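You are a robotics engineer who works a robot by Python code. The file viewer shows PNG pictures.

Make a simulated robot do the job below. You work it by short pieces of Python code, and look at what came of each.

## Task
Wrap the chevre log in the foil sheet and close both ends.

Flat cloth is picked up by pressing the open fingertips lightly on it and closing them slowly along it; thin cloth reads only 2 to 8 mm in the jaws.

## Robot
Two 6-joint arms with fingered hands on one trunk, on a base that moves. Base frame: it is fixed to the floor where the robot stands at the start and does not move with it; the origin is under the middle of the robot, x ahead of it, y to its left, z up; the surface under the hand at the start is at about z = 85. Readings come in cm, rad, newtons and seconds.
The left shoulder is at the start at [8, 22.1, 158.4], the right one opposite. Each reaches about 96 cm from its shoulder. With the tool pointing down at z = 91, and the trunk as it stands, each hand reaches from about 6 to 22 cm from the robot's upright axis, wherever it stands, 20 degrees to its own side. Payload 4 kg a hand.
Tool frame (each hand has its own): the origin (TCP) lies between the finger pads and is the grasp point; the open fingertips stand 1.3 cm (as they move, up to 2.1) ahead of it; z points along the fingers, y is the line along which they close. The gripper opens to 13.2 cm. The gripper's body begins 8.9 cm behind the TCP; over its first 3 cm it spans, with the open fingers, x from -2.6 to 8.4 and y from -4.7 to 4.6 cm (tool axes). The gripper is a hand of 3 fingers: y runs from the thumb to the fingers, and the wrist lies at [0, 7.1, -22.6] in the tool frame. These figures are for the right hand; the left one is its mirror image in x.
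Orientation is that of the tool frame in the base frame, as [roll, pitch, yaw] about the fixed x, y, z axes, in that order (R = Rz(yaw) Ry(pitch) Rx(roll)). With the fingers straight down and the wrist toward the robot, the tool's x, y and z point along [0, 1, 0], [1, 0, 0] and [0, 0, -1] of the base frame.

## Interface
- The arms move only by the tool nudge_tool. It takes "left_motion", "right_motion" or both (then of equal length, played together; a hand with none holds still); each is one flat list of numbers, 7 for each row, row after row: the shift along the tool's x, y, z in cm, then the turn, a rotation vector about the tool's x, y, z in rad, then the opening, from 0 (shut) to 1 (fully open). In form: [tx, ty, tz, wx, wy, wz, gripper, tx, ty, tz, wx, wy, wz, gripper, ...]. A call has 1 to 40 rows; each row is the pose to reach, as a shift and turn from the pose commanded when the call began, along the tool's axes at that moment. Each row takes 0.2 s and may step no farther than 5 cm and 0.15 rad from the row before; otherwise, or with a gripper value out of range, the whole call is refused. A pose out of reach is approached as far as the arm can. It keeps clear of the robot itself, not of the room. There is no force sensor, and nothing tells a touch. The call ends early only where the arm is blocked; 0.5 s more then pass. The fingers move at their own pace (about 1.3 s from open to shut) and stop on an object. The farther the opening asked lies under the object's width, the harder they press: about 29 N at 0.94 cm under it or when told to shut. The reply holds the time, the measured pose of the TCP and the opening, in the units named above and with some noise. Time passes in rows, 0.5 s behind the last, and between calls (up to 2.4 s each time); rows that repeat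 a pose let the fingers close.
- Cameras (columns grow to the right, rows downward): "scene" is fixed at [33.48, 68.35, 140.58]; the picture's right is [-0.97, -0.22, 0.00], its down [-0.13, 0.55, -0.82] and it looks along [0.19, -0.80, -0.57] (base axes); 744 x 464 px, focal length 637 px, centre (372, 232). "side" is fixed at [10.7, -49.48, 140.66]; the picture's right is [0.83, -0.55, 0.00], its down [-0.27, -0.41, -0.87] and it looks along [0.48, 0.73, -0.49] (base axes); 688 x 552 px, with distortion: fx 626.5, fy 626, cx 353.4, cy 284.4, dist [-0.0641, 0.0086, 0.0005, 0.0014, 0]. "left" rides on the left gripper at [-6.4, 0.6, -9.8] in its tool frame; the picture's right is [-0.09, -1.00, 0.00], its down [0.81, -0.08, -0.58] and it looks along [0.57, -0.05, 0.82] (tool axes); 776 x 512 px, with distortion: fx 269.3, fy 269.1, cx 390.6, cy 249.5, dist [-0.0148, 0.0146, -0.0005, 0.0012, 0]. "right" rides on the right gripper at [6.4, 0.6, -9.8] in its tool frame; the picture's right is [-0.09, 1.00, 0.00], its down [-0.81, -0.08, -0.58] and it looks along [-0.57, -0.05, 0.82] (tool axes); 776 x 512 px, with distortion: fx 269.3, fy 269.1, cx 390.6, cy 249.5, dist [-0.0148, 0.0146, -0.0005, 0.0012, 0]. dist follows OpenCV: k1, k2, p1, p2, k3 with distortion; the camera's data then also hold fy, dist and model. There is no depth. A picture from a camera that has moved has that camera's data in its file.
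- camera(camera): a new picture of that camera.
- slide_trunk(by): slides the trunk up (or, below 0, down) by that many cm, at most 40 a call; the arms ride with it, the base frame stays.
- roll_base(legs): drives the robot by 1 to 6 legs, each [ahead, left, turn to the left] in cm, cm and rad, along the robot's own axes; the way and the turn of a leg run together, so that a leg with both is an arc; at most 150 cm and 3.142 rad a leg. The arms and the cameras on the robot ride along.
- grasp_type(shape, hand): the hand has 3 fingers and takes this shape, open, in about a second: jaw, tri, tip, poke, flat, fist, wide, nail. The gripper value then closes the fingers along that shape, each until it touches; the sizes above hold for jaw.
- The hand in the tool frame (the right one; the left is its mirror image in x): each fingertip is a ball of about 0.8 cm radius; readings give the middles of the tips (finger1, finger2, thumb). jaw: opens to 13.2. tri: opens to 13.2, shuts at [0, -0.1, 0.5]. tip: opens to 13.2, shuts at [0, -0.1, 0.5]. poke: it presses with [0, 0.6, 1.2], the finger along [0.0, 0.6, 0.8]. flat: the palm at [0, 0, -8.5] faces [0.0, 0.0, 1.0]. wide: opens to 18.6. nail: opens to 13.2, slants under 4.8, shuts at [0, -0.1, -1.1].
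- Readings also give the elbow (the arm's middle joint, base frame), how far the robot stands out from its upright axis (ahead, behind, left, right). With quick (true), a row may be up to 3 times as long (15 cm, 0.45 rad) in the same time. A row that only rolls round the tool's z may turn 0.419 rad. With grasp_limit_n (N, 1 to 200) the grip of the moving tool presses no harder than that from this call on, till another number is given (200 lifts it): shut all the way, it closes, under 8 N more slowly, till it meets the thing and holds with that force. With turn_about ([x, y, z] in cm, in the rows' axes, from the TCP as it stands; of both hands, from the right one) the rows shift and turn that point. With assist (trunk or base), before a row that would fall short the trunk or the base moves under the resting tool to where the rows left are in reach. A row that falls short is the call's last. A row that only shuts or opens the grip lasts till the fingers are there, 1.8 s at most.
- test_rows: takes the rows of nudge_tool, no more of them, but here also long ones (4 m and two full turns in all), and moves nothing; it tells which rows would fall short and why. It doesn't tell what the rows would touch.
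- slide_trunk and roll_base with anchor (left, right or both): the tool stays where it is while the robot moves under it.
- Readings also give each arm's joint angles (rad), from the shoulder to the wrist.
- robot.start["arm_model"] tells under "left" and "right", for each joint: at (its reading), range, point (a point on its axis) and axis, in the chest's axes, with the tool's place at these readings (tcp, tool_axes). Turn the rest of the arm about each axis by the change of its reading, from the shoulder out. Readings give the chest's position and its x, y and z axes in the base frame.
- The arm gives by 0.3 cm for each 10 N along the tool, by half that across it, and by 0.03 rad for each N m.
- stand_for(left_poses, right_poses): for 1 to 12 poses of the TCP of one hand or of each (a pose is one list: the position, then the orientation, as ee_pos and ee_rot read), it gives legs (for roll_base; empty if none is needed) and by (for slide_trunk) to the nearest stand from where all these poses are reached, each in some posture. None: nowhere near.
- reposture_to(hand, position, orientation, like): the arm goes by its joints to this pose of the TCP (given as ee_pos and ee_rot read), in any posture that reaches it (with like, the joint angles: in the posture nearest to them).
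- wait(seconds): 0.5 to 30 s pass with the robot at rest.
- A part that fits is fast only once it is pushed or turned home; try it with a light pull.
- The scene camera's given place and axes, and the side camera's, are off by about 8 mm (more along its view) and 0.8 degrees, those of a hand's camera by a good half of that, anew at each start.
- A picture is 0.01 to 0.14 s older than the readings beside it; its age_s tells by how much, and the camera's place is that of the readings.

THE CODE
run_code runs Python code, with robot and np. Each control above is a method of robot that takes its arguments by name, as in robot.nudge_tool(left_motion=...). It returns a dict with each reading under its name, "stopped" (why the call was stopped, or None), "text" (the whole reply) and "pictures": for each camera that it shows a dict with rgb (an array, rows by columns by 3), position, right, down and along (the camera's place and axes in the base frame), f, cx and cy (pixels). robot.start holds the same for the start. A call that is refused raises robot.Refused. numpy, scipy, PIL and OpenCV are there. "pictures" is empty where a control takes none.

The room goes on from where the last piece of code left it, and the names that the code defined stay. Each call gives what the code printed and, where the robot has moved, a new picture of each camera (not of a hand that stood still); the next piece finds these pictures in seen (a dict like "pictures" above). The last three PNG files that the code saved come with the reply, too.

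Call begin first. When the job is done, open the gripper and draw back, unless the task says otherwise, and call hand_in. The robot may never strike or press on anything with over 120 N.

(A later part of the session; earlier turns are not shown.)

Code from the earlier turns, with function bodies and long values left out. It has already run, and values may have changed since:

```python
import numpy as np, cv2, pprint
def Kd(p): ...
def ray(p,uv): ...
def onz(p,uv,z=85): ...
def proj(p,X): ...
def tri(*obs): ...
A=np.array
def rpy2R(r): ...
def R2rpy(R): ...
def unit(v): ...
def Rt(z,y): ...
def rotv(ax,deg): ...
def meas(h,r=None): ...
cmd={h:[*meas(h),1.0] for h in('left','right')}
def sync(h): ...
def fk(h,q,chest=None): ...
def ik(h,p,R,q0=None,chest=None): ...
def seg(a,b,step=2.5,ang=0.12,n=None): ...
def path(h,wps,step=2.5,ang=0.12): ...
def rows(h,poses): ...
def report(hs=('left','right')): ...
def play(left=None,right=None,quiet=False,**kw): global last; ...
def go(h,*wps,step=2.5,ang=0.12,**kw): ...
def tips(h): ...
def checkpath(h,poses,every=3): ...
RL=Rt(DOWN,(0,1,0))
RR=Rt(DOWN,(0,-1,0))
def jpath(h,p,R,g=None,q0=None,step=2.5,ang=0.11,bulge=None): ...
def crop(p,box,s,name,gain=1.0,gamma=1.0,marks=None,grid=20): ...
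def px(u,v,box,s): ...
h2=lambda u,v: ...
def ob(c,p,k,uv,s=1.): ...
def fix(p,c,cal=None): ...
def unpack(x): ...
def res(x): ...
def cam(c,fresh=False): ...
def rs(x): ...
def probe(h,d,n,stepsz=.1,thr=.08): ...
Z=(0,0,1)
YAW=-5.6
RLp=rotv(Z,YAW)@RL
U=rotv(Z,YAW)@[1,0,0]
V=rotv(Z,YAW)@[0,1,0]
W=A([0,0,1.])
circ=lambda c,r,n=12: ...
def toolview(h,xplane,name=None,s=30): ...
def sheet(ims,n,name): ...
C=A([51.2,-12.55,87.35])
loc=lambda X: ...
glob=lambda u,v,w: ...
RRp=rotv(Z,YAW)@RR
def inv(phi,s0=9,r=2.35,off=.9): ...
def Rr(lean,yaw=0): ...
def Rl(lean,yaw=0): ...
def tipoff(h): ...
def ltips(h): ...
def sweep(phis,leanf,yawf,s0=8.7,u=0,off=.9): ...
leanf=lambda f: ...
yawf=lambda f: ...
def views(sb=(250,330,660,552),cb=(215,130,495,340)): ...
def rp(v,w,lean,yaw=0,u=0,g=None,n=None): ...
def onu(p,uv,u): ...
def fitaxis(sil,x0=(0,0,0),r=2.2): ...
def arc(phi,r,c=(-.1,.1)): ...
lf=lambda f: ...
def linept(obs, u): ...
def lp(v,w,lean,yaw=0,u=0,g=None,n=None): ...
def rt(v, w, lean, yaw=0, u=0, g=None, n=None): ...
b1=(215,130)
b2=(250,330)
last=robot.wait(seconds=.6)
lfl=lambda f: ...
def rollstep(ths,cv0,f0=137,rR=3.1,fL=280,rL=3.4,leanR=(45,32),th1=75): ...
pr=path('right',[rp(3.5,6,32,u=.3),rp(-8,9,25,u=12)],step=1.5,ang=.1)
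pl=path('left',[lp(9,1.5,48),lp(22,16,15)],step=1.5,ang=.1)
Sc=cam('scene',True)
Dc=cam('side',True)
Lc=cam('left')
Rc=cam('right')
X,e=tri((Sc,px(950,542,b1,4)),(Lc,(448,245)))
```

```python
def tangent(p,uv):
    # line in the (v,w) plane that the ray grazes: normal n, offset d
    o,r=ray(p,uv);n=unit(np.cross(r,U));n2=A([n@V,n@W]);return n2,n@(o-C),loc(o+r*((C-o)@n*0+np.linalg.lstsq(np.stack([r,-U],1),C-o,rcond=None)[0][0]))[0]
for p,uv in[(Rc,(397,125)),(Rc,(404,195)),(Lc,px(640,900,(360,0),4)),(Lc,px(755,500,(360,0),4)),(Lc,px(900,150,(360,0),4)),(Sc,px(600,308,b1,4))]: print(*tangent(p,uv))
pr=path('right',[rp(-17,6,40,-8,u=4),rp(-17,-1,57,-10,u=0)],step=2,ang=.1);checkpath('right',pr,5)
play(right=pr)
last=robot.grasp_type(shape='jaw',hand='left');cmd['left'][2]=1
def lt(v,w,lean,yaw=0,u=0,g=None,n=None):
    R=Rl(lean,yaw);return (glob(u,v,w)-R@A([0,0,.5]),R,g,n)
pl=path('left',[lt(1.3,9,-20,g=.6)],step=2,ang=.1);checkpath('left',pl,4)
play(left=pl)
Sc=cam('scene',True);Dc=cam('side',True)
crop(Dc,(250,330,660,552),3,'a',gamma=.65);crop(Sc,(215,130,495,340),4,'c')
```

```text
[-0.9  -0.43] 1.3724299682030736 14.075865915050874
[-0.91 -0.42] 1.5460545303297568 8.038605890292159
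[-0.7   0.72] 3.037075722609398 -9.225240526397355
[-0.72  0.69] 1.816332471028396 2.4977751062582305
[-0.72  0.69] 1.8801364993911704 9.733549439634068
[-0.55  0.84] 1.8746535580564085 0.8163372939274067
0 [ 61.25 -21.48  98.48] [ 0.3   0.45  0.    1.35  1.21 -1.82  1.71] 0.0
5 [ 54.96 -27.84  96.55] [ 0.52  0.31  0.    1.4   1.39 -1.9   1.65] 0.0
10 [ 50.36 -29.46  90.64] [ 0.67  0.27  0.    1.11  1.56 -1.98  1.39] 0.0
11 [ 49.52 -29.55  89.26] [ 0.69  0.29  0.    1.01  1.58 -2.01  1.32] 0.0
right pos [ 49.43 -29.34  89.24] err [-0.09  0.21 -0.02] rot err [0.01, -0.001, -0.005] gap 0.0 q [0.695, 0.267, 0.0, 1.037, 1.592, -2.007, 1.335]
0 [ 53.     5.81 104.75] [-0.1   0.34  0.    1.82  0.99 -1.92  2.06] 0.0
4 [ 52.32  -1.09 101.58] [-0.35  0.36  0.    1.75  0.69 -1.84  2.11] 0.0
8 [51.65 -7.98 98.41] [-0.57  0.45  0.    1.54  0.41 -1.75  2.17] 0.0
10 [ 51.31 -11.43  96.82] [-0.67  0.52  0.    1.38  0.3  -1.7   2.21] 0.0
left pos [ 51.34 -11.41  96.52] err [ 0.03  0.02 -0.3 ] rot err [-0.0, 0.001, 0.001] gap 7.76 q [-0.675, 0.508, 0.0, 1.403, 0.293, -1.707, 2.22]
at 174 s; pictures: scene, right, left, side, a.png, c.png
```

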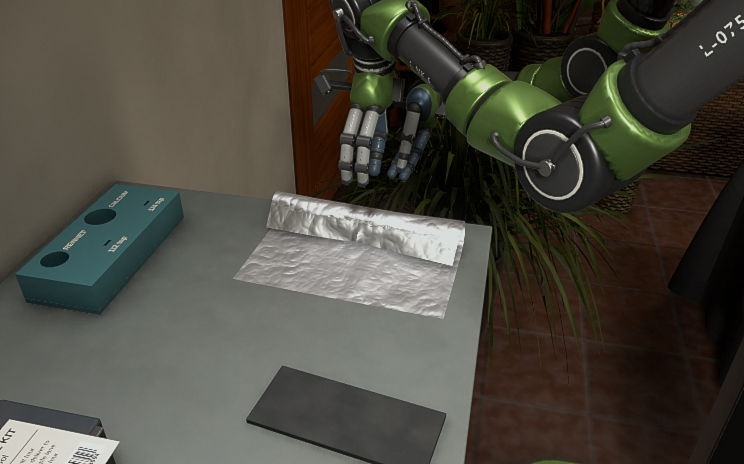

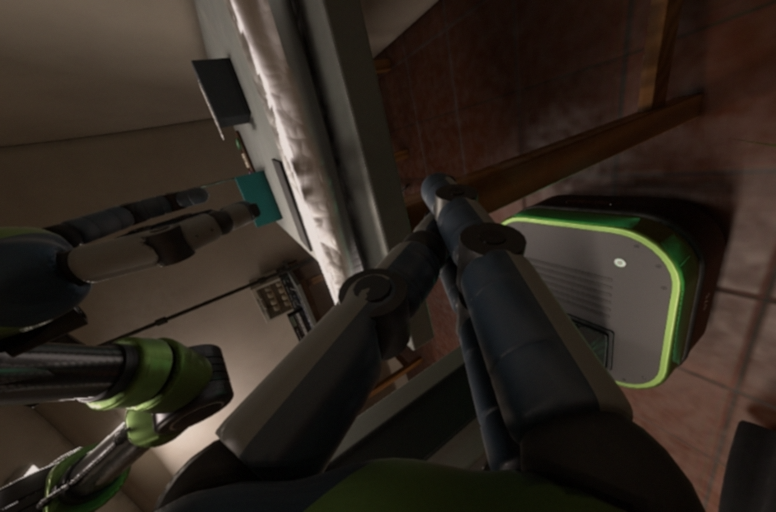

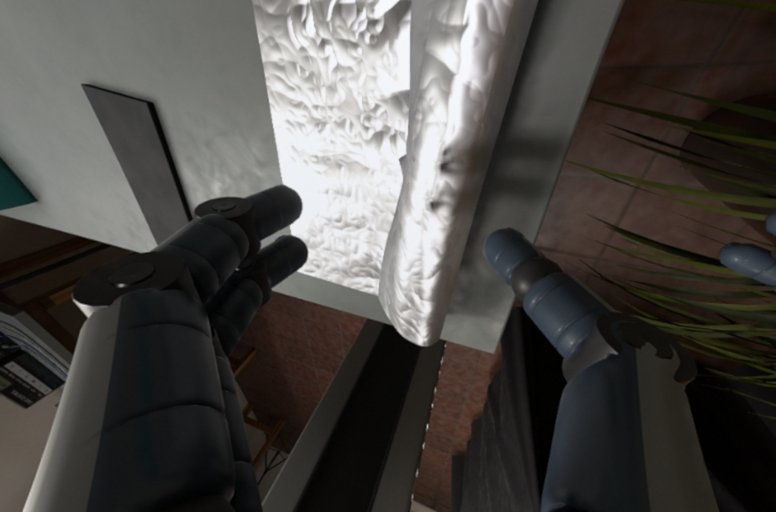

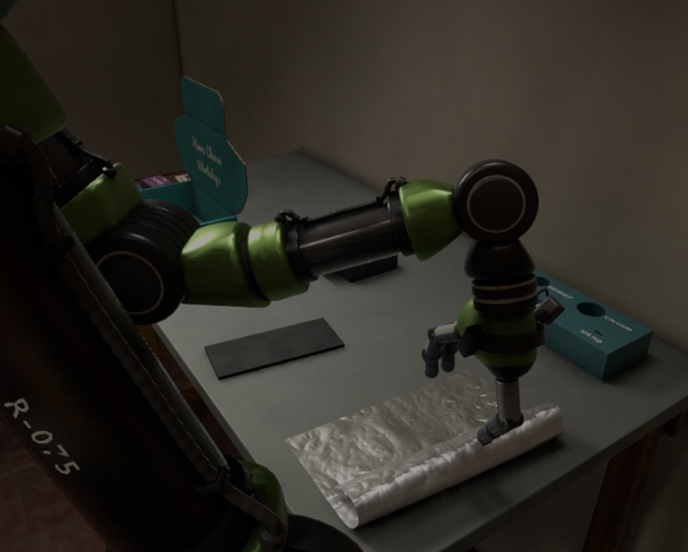

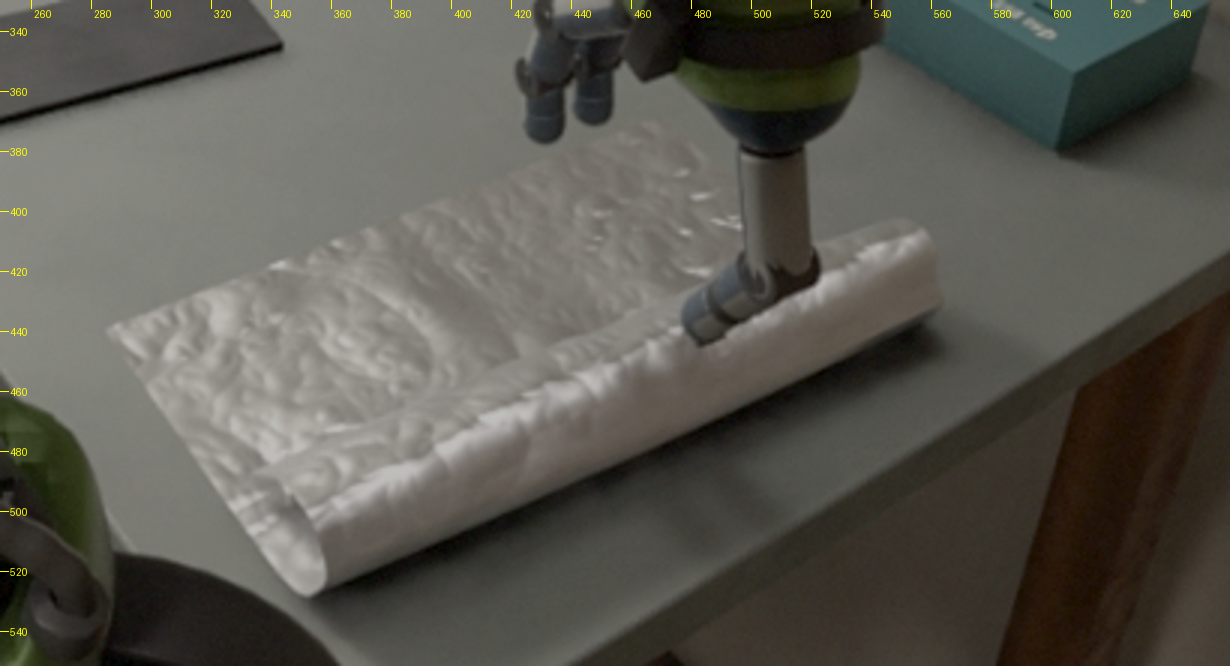

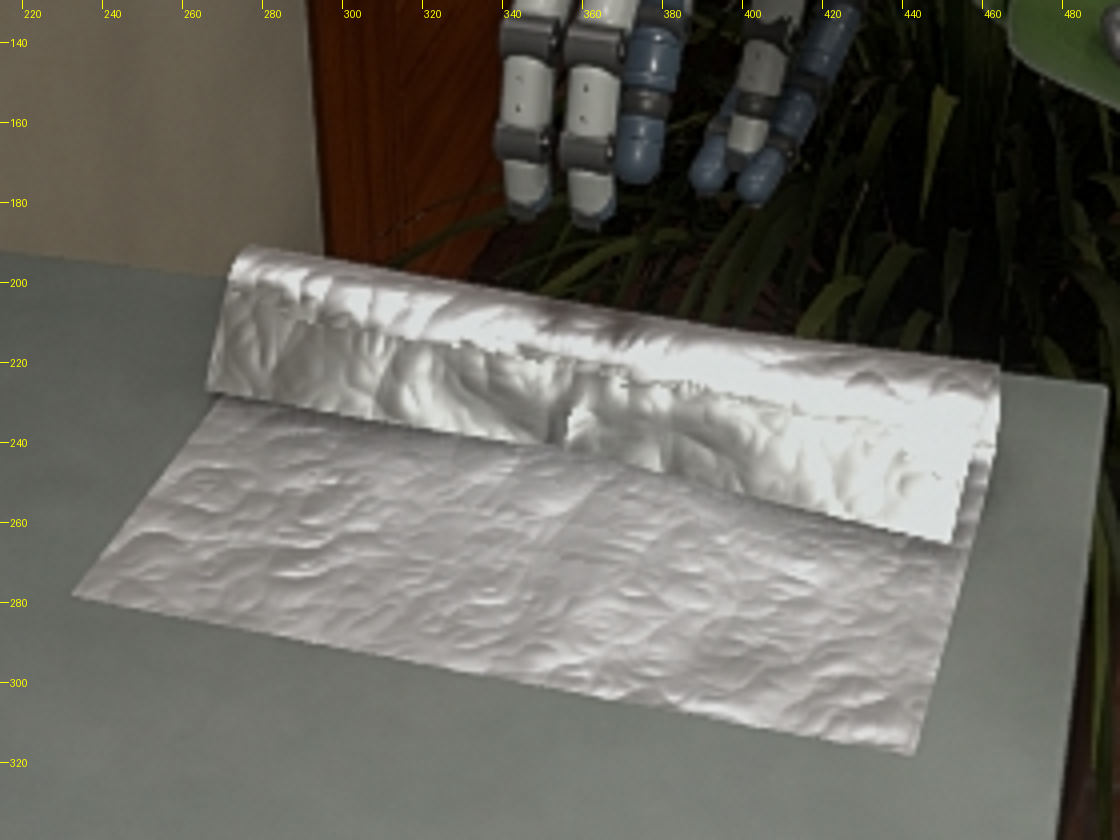

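```python
Lc=cam('left')
crop(Lc,(370,110,520,260),7,'a',gamma=1.4)
print(loc(onz(Lc,(443,166),89.7)),loc(onz(Lc,(436,205),89.7)))
```

```text
[1.79 0.68 2.35] [-0.67  0.63  2.35]
at 174 s; pictures: a.png
```

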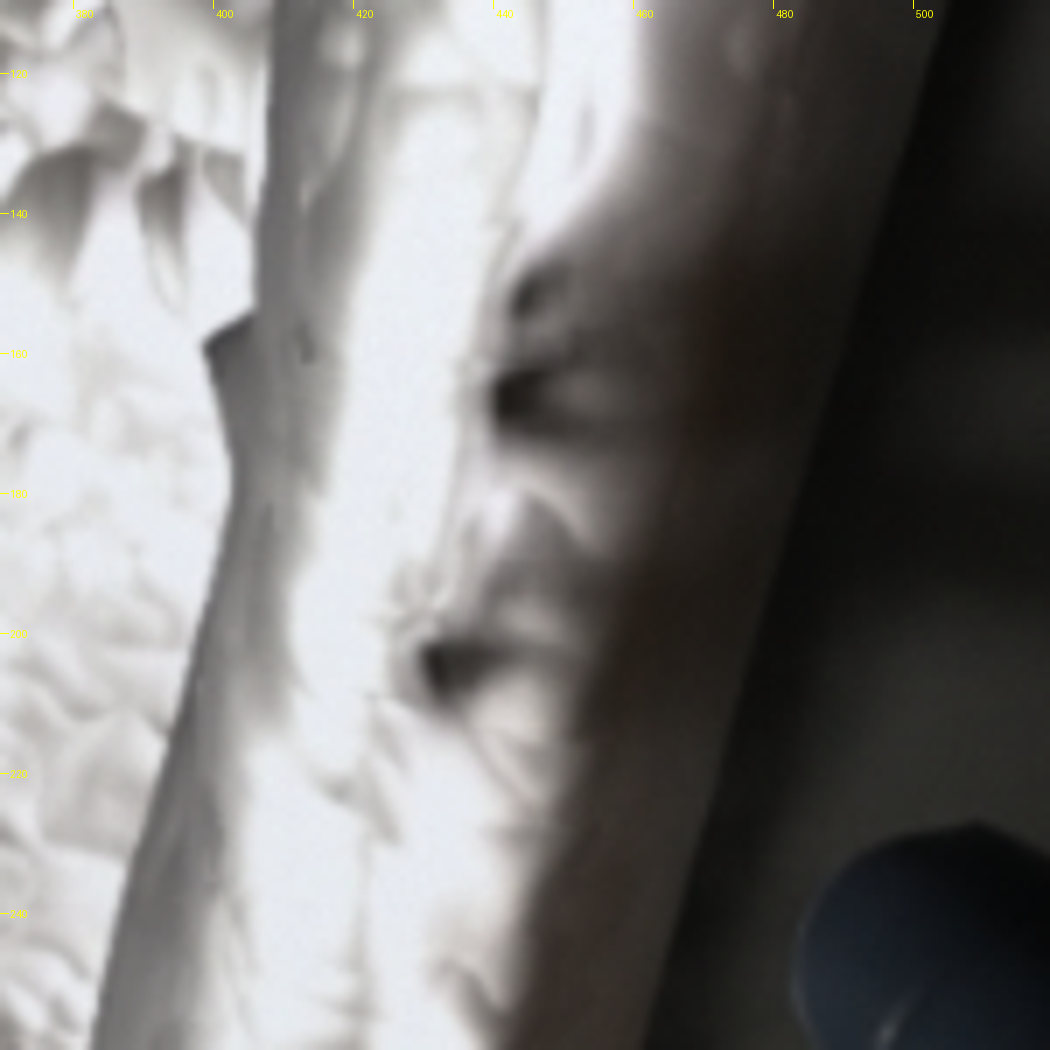

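```python
go('left',lt(1.2,4,-20,u=-.2,g=.55),lt(1.2,.45,-20,u=-.2),(None,None,None,1),step=.8)
print(ltips('left'))
go('left',(None,None,.4,3),(None,None,0,1),(None,None,0,8),grasp_limit_n=6)
print(ltips('left'),last['left_fingertips'])
Sc=cam('scene',True);Dc=cam('side',True)
crop(Dc,(250,330,660,552),3,'a',gamma=.65);crop(Sc,(215,130,495,340),4,'c')
```

```text
left pos [ 51.16 -11.65  87.99] err [ 0.06 -0.14 -0.28] rot err [-0.0, 0.002, 0.0] gap 7.28 q [-0.677, 0.478, 0.0, 1.199, 0.291, -1.485, 2.155]
[[ 1.03  5.18  1.67]
 [-1.28  5.27  1.67]
 [-0.15 -3.29 -1.25]]
left pos [ 51.15 -11.66  87.99] err [ 0.05 -0.15 -0.28] rot err [-0.0, 0.001, 0.001] gap 4.09 q [-0.679, 0.478, 0.0, 1.201, 0.291, -1.484, 2.155]
[[ 1.06  3.74  1.01]
 [-1.41  3.64  1.06]
 [-0.16 -1.97 -0.75]] [[-1.2, 2.81, 0.63], [1.27, 2.74, 0.55], [0.03, -3.15, 0.33]]
at 181 s; pictures: scene, left, side, a.png, c.png
```

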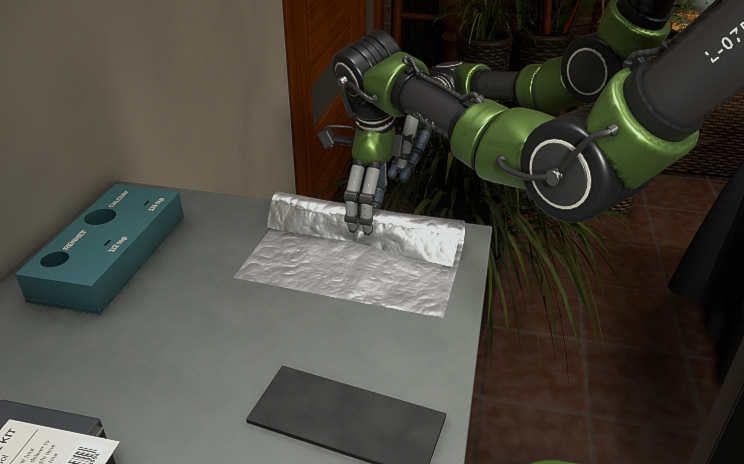

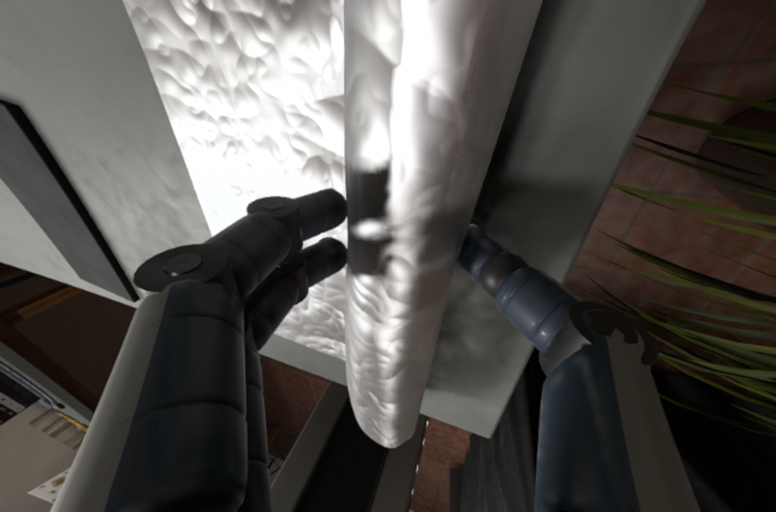

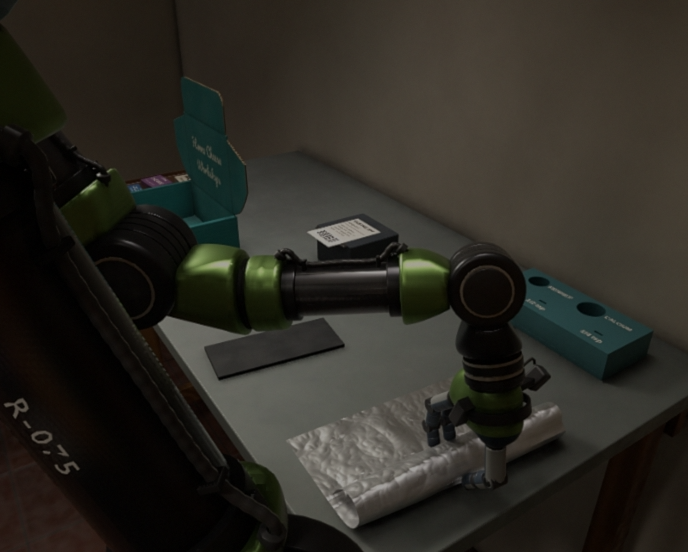

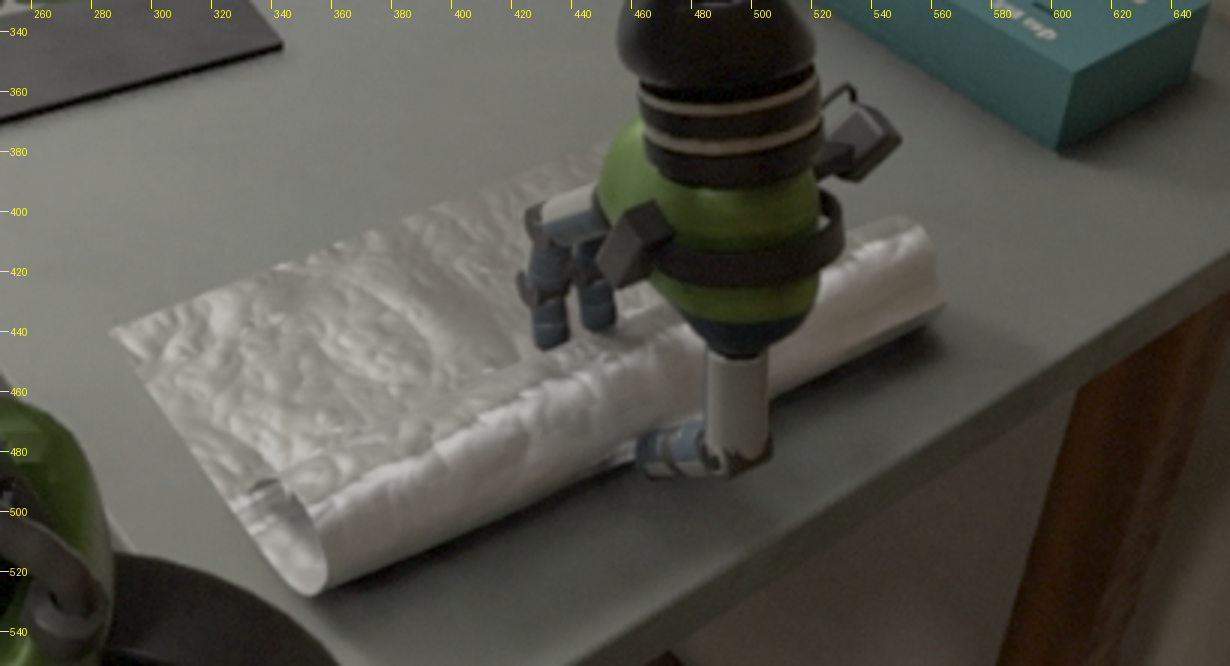

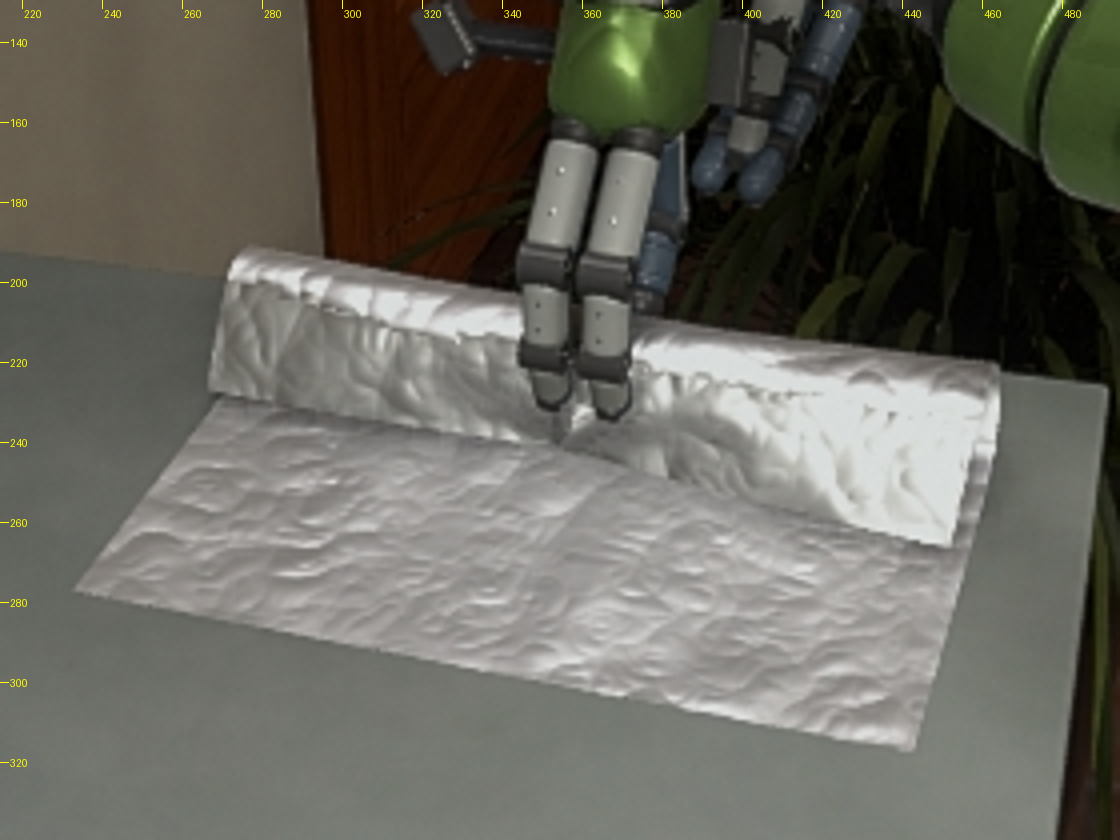

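```python
def turnpath(h,cen,ths,hs,vs):
    # turn the hand about the log's axis; cen in base frame (commanded), forward = toward +V
    p0,R0,g=cmd[h];out=[]
    for th,hh,vv in zip(ths,hs,vs):
        Q=rotv(U,-th);out.append((cen+Q@(p0-cen)+vv*V+hh*W,Q@R0,g))
    return out
def gripcen(h):
    t=A(last[h+'_fingertips']);c=((t[0]+t[1])/2+t[2])/2;return cmd[h][0]+cmd[h][1]@c
ths=np.r_[0,0,np.arange(3,61,3),60,60]
hs=np.r_[.3,.6,np.interp(ths[2:],[0,20,60],[.6,1.4,1.4])]
pl=turnpath('left',gripcen('left'),ths,hs,2.4*np.radians(ths));checkpath('left',pl,8)
play(left=pl);print(ltips('left'))
Sc=cam('scene',True);Dc=cam('side',True)
crop(Dc,(250,330,660,552),3,'a',gamma=.65);crop(Sc,(215,130,495,340),4,'c')
```

```text
0 [ 51.1  -11.51  88.57] [-0.68  0.49  0.    1.19  0.29 -1.49  2.15] 0.0
8 [ 51.2  -10.46  89.63] [-0.52  0.35  0.    1.4   0.65 -1.44  2.01] 0.0
16 [51.32 -9.29 89.51] [-0.33  0.26  0.    1.38  1.11 -1.39  1.74] 0.0
23 [51.39 -8.59 89.41] [-0.23  0.25  0.    1.26  1.41 -1.43  1.53] 0.0
left pos [51.69 -8.69 89.35] err [ 0.3  -0.1  -0.06] rot err [0.001, 0.001, 0.001] gap 2.06 q [-0.234, 0.241, 0.0, 1.276, 1.401, -1.426, 1.539]
[[ 1.32  4.79  0.62]
 [-1.05  4.82  0.61]
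 [ 0.06  2.2   2.99]]
at 186 s; pictures: scene, left, side, a.png, c.png
```

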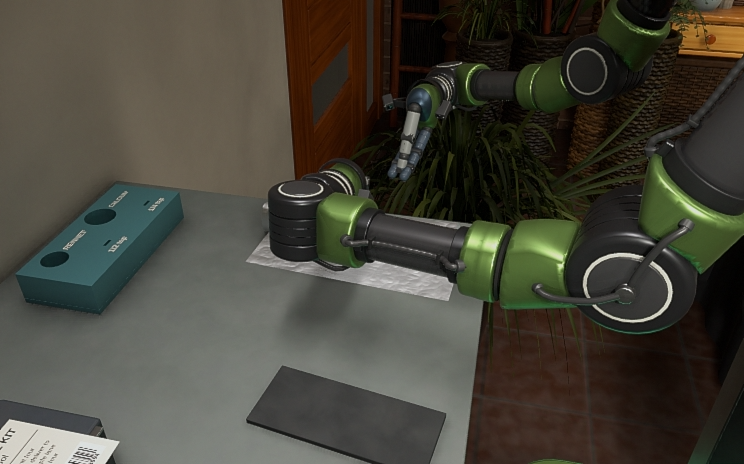

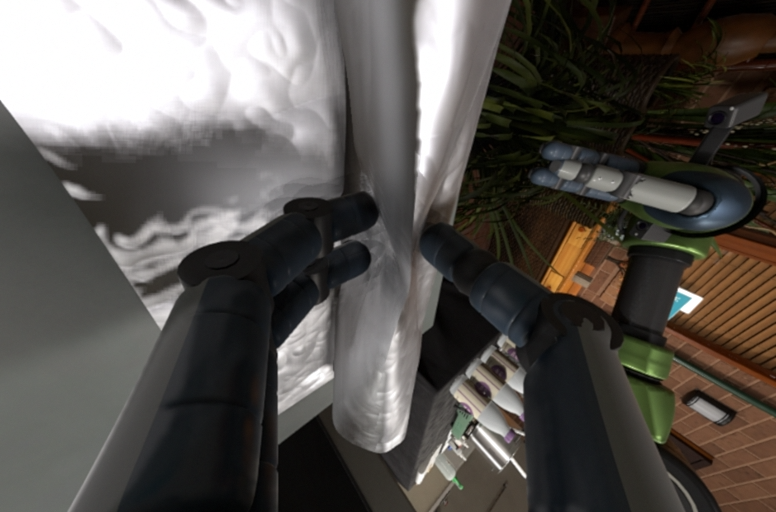

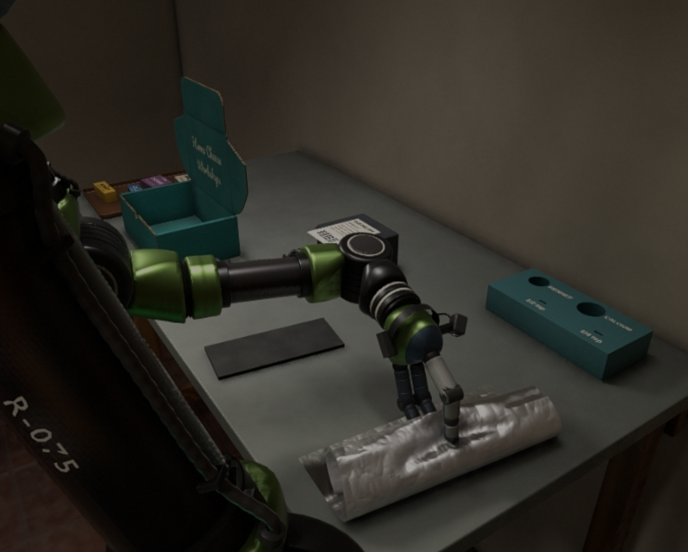

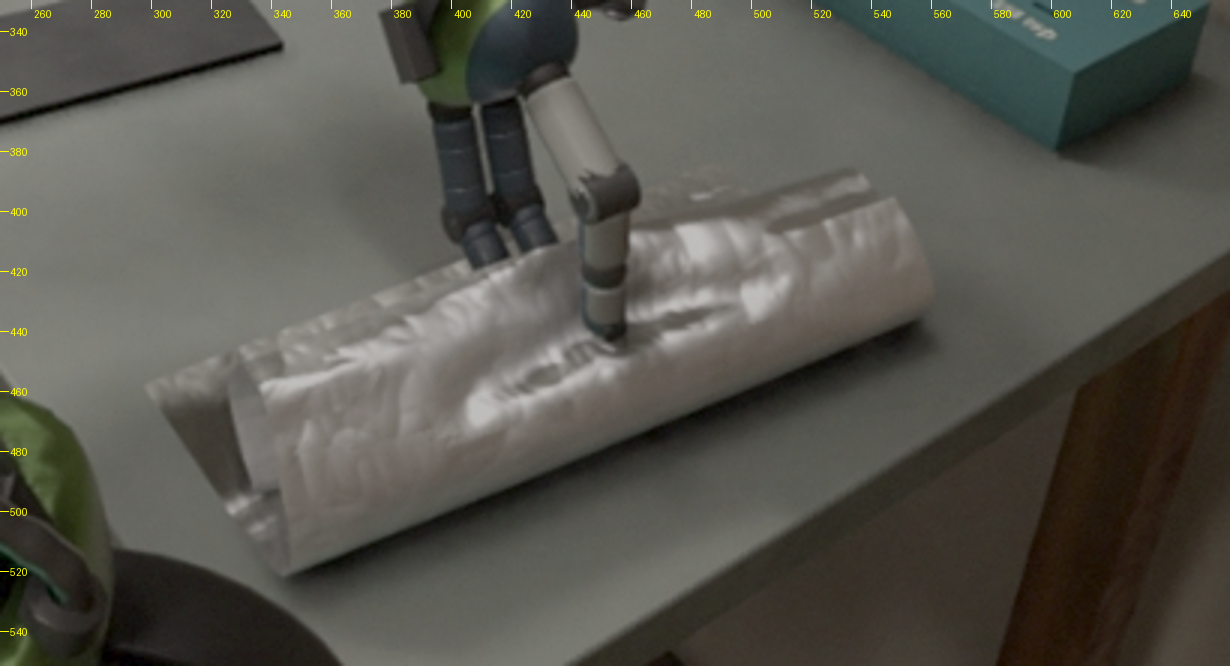

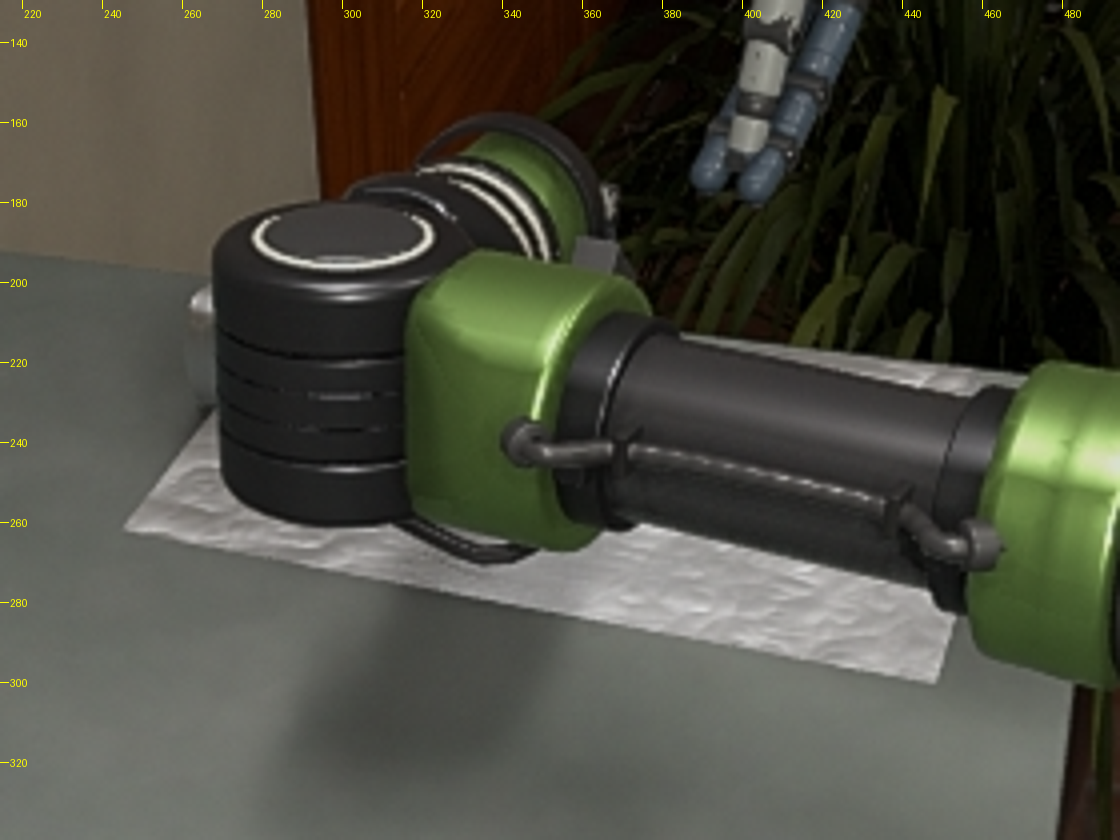

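```python
go('left',(None,None,.4,1),(None,None,.4,5))
print(ltips('left'))
go('left',lt(6,7,30,g=.4),lt(2,10,-18,g=.6),step=1.2,ang=.1)
Sc=cam('scene',True);Dc=cam('side',True)
crop(Dc,(250,330,660,552),3,'a',gamma=.65);crop(Sc,(215,130,495,340),4,'c')
```

```text
left pos [51.62 -8.64 89.21] err [ 0.23 -0.05 -0.2 ] rot err [0.001, 0.001, 0.001] gap 5.28 q [-0.236, 0.243, 0.0, 1.271, 1.401, -1.424, 1.538]
[[ 1.25  6.21 -0.74]
 [-1.18  6.23 -0.72]
 [ 0.1   1.03  3.82]]
left pos [ 51.62 -10.86  97.61] err [ 0.24 -0.15 -0.22] rot err [0.002, -0.003, 0.004] gap 7.8 q [-0.653, 0.497, 0.0, 1.454, 0.323, -1.728, 2.215]
at 193 s; pictures: scene, left, side, a.png, c.png
```

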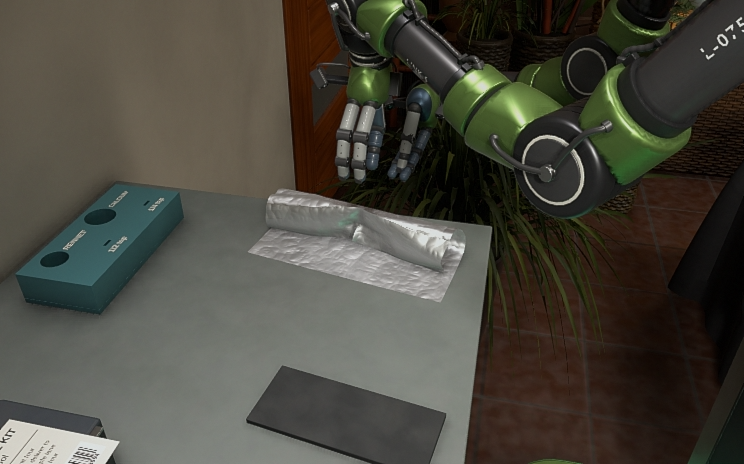

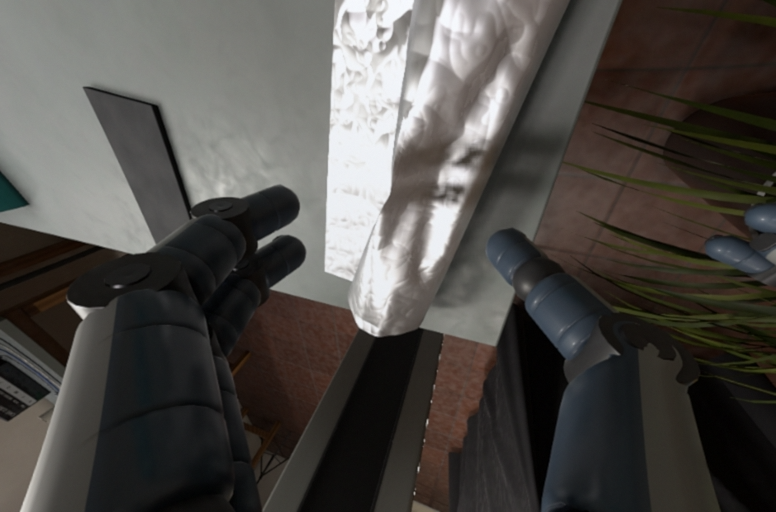

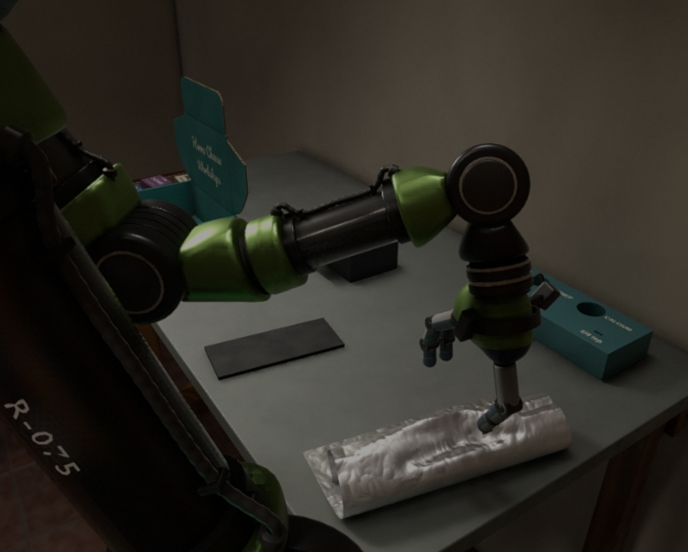

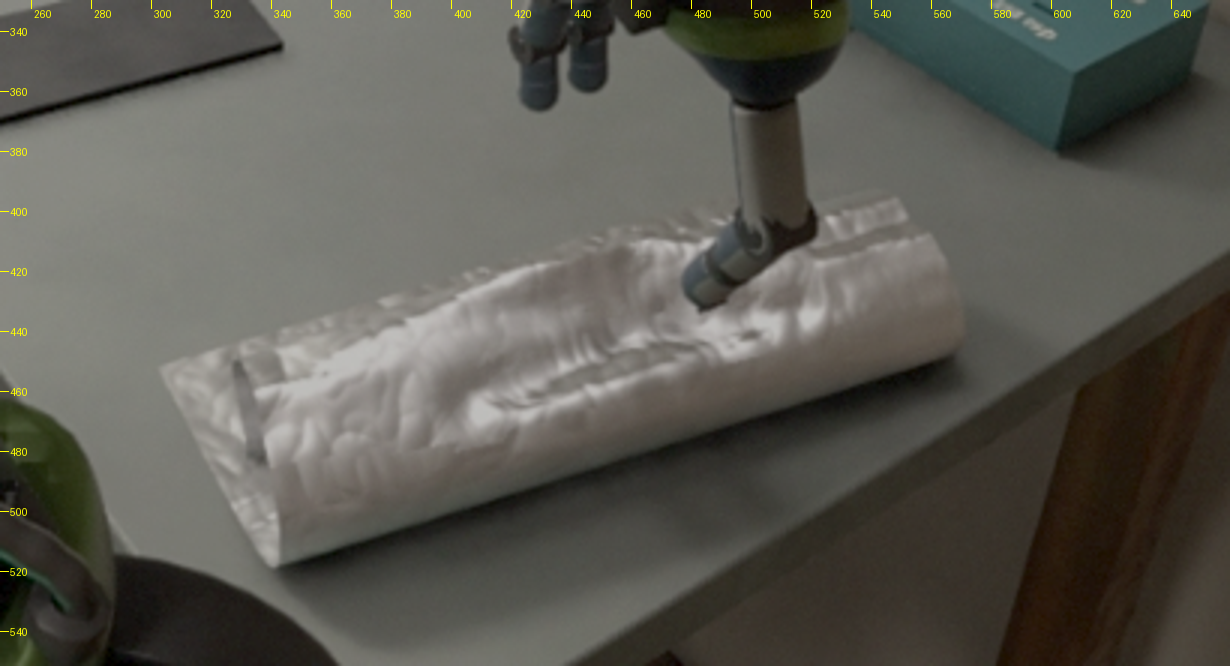

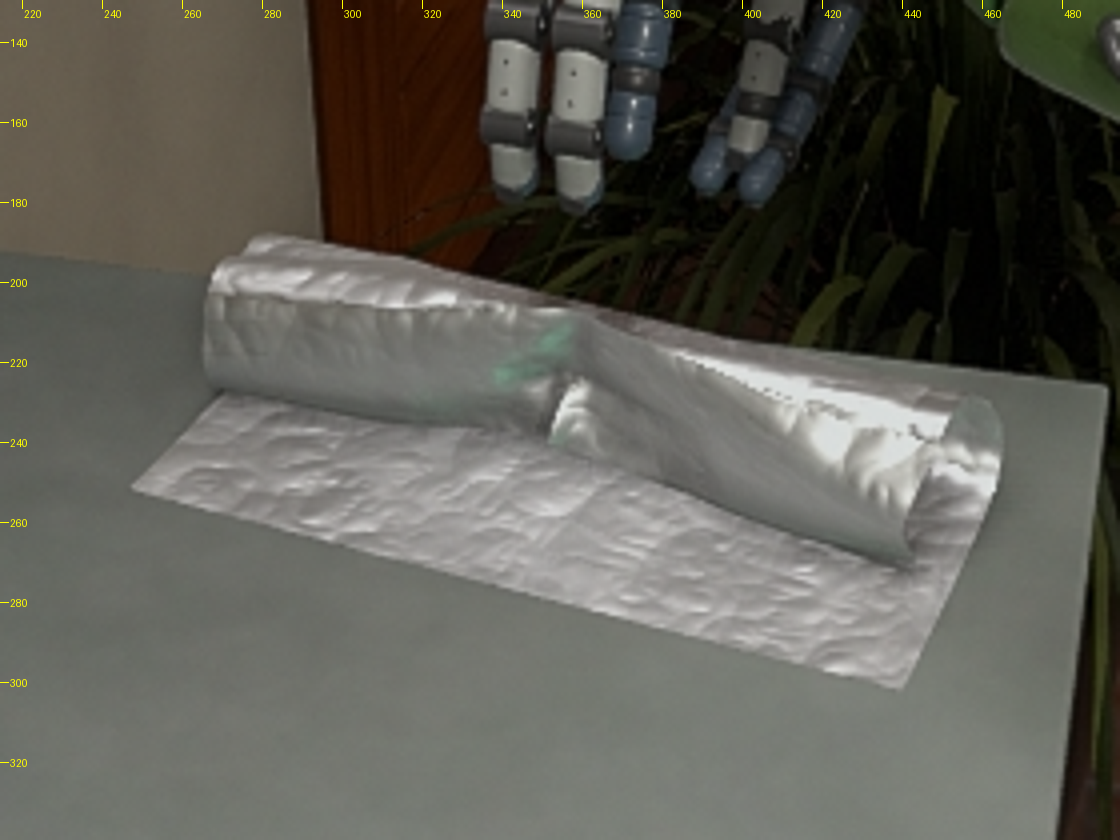

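```python
Lc=cam('left')
NL=onz(Sc,px(902,688,b1,4),85.1);FL=onz(Sc,px(132,487,b1,4),85.1)
yaw=np.degrees(np.arctan2(*(FL-NL)[[1,0]]));print('NL',NL,'FL',FL,'yaw',yaw,onz(Dc,px(160,370,b2,3),85.1))
def setframe(c,yaw):
    global C,YAW,U,V,RLp,RRp
    C=A(c,float);YAW=yaw;U=rotv(Z,YAW)@[1,0,0];V=rotv(Z,YAW)@[0,1,0];RLp=rotv(Z,YAW)@RL;RRp=rotv(Z,YAW)@RR
mid=(NL+FL)/2
setframe([mid[0],mid[1],87.4],yaw);setframe(glob(0,-10,0),yaw);print('C',C)
print('near profile (side)',A([onu(Dc,px(*uv,b2,3),-15) for uv in[(160,370),(240,510),(272,567),(280,530),(275,470),(258,400),(238,358),(235,385),(248,440),(268,463)]]))
print('near corner',[(loc(X),e) for X,e in[tri((Sc,px(913,568,b1,4)),(Dc,px(268,463,b2,3)))]])
print('edge',A([loc(onz(Sc,px(*uv,b1,4),85.3)) for uv in[(215,388),(400,425),(545,437),(660,478),(800,535),(913,568)]]))
for p,uv in[(Dc,px(300,563,b2,3)),(Dc,px(450,512,b2,3)),(Dc,px(600,465,b2,3)),(Dc,px(780,410,b2,3)),(Dc,px(950,358,b2,3)),(Lc,(425,318)),(Lc,(460,245)),(Lc,(490,175)),(Lc,(530,85)),(Lc,(566,5)),(Lc,(349,300)),(Lc,(372,235)),(Lc,(391,195)),(Lc,(400,110)),(Lc,(411,5))]: print(*tangent(p,uv))
```

```text
NL [38.11  1.63 85.1 ] FL [67.47 -3.6  85.1 ] yaw -10.104725065964143 [37.91  1.16 85.1 ]
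C [ 51.04 -10.83  87.4 ]
near profile (side) [[-15.     9.57  -2.38]
 [-15.     0.79  -1.63]
 [-15.    -2.28  -1.43]
 [-15.    -2.98   1.27]
 [-15.    -2.51   3.8 ]
 [-15.    -0.99   5.74]
 [-15.     0.85   6.08]
 [-15.     1.17   4.48]
 [-15.    -0.04   2.87]
 [-15.    -1.89   3.53]]
near corner [(array([-13.04,   3.21,  -2.5 ]), [0.21, 0.21])]
edge [[ 15.23   3.29  -2.1 ]
 [  7.41   2.79  -2.1 ]
 [  1.95   1.39  -2.1 ]
 [ -3.08   2.19  -2.1 ]
 [ -9.05   3.52  -2.1 ]
 [-13.39   3.82  -2.1 ]]
[-0.79 -0.61] 2.862832925672592 -13.886298060592937
[-0.79 -0.61] 2.900443699050662 -7.732561186491453
[-0.8  -0.61] 3.101830507190961 -1.2420910572613058
[-0.8 -0.6] 3.4411128901153774 7.103172449875656
[-0.8 -0.6] 3.816346600133542 15.655083320037882
[-1.    0.06] 2.713360212151861 -13.609920065811801
[-1.    0.09] 3.2665649090216284 -4.208948870160301
[-1.   0.1] 3.4088417786170826 1.641194029196178
[-0.99  0.11] 3.5993142999073484 6.858870050247242
[-0.99  0.11] 3.7110576439015706 10.0969661620995
[-0.94 -0.35] -5.226038069183698 -13.13706455169837
[-0.96 -0.29] -3.941269691352593 -5.356384937793335
[-0.97 -0.24] -2.984980620514297 -1.601399151555606
[-0.97 -0.26] -3.4021882865363424 4.224577236198598
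[-0.96 -0.28] -3.764417893379828 9.134067998690421
at 193 s; pictures: none, as the robot has not moved
```

```python
setframe(glob(0,-.8,0),-11)
pl=path('left',[lt(13,9,25,g=.3)],step=2,ang=.1);checkpath('left',pl,5)
play(left=pl)
last=robot.grasp_type(shape='flat',hand='left');cmd['left'][2]=1
pr=path('right',[rp(-15,8,38,-4,u=0),rt(-7,11,10)],step=2,ang=.1);checkpath('right',pr,5)
play(right=pr,left=path('left',[lp(9.3,2,40)],step=1.5,ang=.1))
last=robot.grasp_type(shape='jaw',hand='right');cmd['right'][2]=1
go('right',(None,None,.68,1),(None,None,.68,3),rt(.5,8,0),step=1.5)
TL=tipoff('left');print(TL,ltips('left'),ltips('right'))
crop(cam('right',True),(150,0,650,450),2,'b',gamma=1.0)
```

```text
0 [51.63 -9.21 97.7 ] [-0.58  0.45  0.    1.52  0.43 -1.72  2.17] 0.0
5 [52.91 -1.66 97.1 ] [-0.23  0.31  0.    1.61  0.96 -1.72  1.9 ] 0.0
7 [53.42  1.35 96.85] [-0.1   0.3   0.    1.53  1.17 -1.76  1.78] 0.0
left pos [53.59  1.52 96.62] err [ 0.17  0.17 -0.23] rot err [-0.003, -0.004, 0.0] gap 3.98 q [-0.099, 0.295, 0.0, 1.55, 1.171, -1.763, 1.777]
0 [ 49.27 -28.74  91.05] [ 0.67  0.22  0.    1.2   1.57 -1.97  1.43] 0.0
5 [ 48.52 -24.11  98.31] [ 0.49  0.1   0.    1.79  1.34 -1.89  1.81] 0.0
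9 [ 49.54 -18.56  98.84] [ 0.18  0.13  0.    1.95  0.93 -1.88  1.98] 0.0
left pos [52.71 -3.18 91.99] err [ 0.18  0.02 -0.17] rot err [0.003, 0.002, -0.005] gap 0.0 q [-0.117, 0.293, 0.0, 1.279, 1.393, -1.648, 1.559]
right pos [ 49.71 -18.37  98.95] err [0.17 0.19 0.11] rot err [0.004, 0.0, -0.005] gap 0.0 q [0.178, 0.115, 0.0, 1.965, 0.934, -1.873, 1.986]
right pos [ 51.05 -11.05  95.98] err [0.06 0.07 0.13] rot err [0.007, -0.002, -0.006] gap 9.06 q [-0.096, 0.145, 0.0, 1.885, 0.679, -1.74, 2.084]
[-0.    2.5   1.65] [[ 1.4   9.43  1.7 ]
 [-1.01  9.63  1.77]
 [ 0.16 10.42  3.07]] [[ 1.17 -4.7   7.96]
 [-1.11 -4.68  8.01]
 [ 0.07  5.96  8.23]]
at 204 s; pictures: scene, right, left, side, b.png
```

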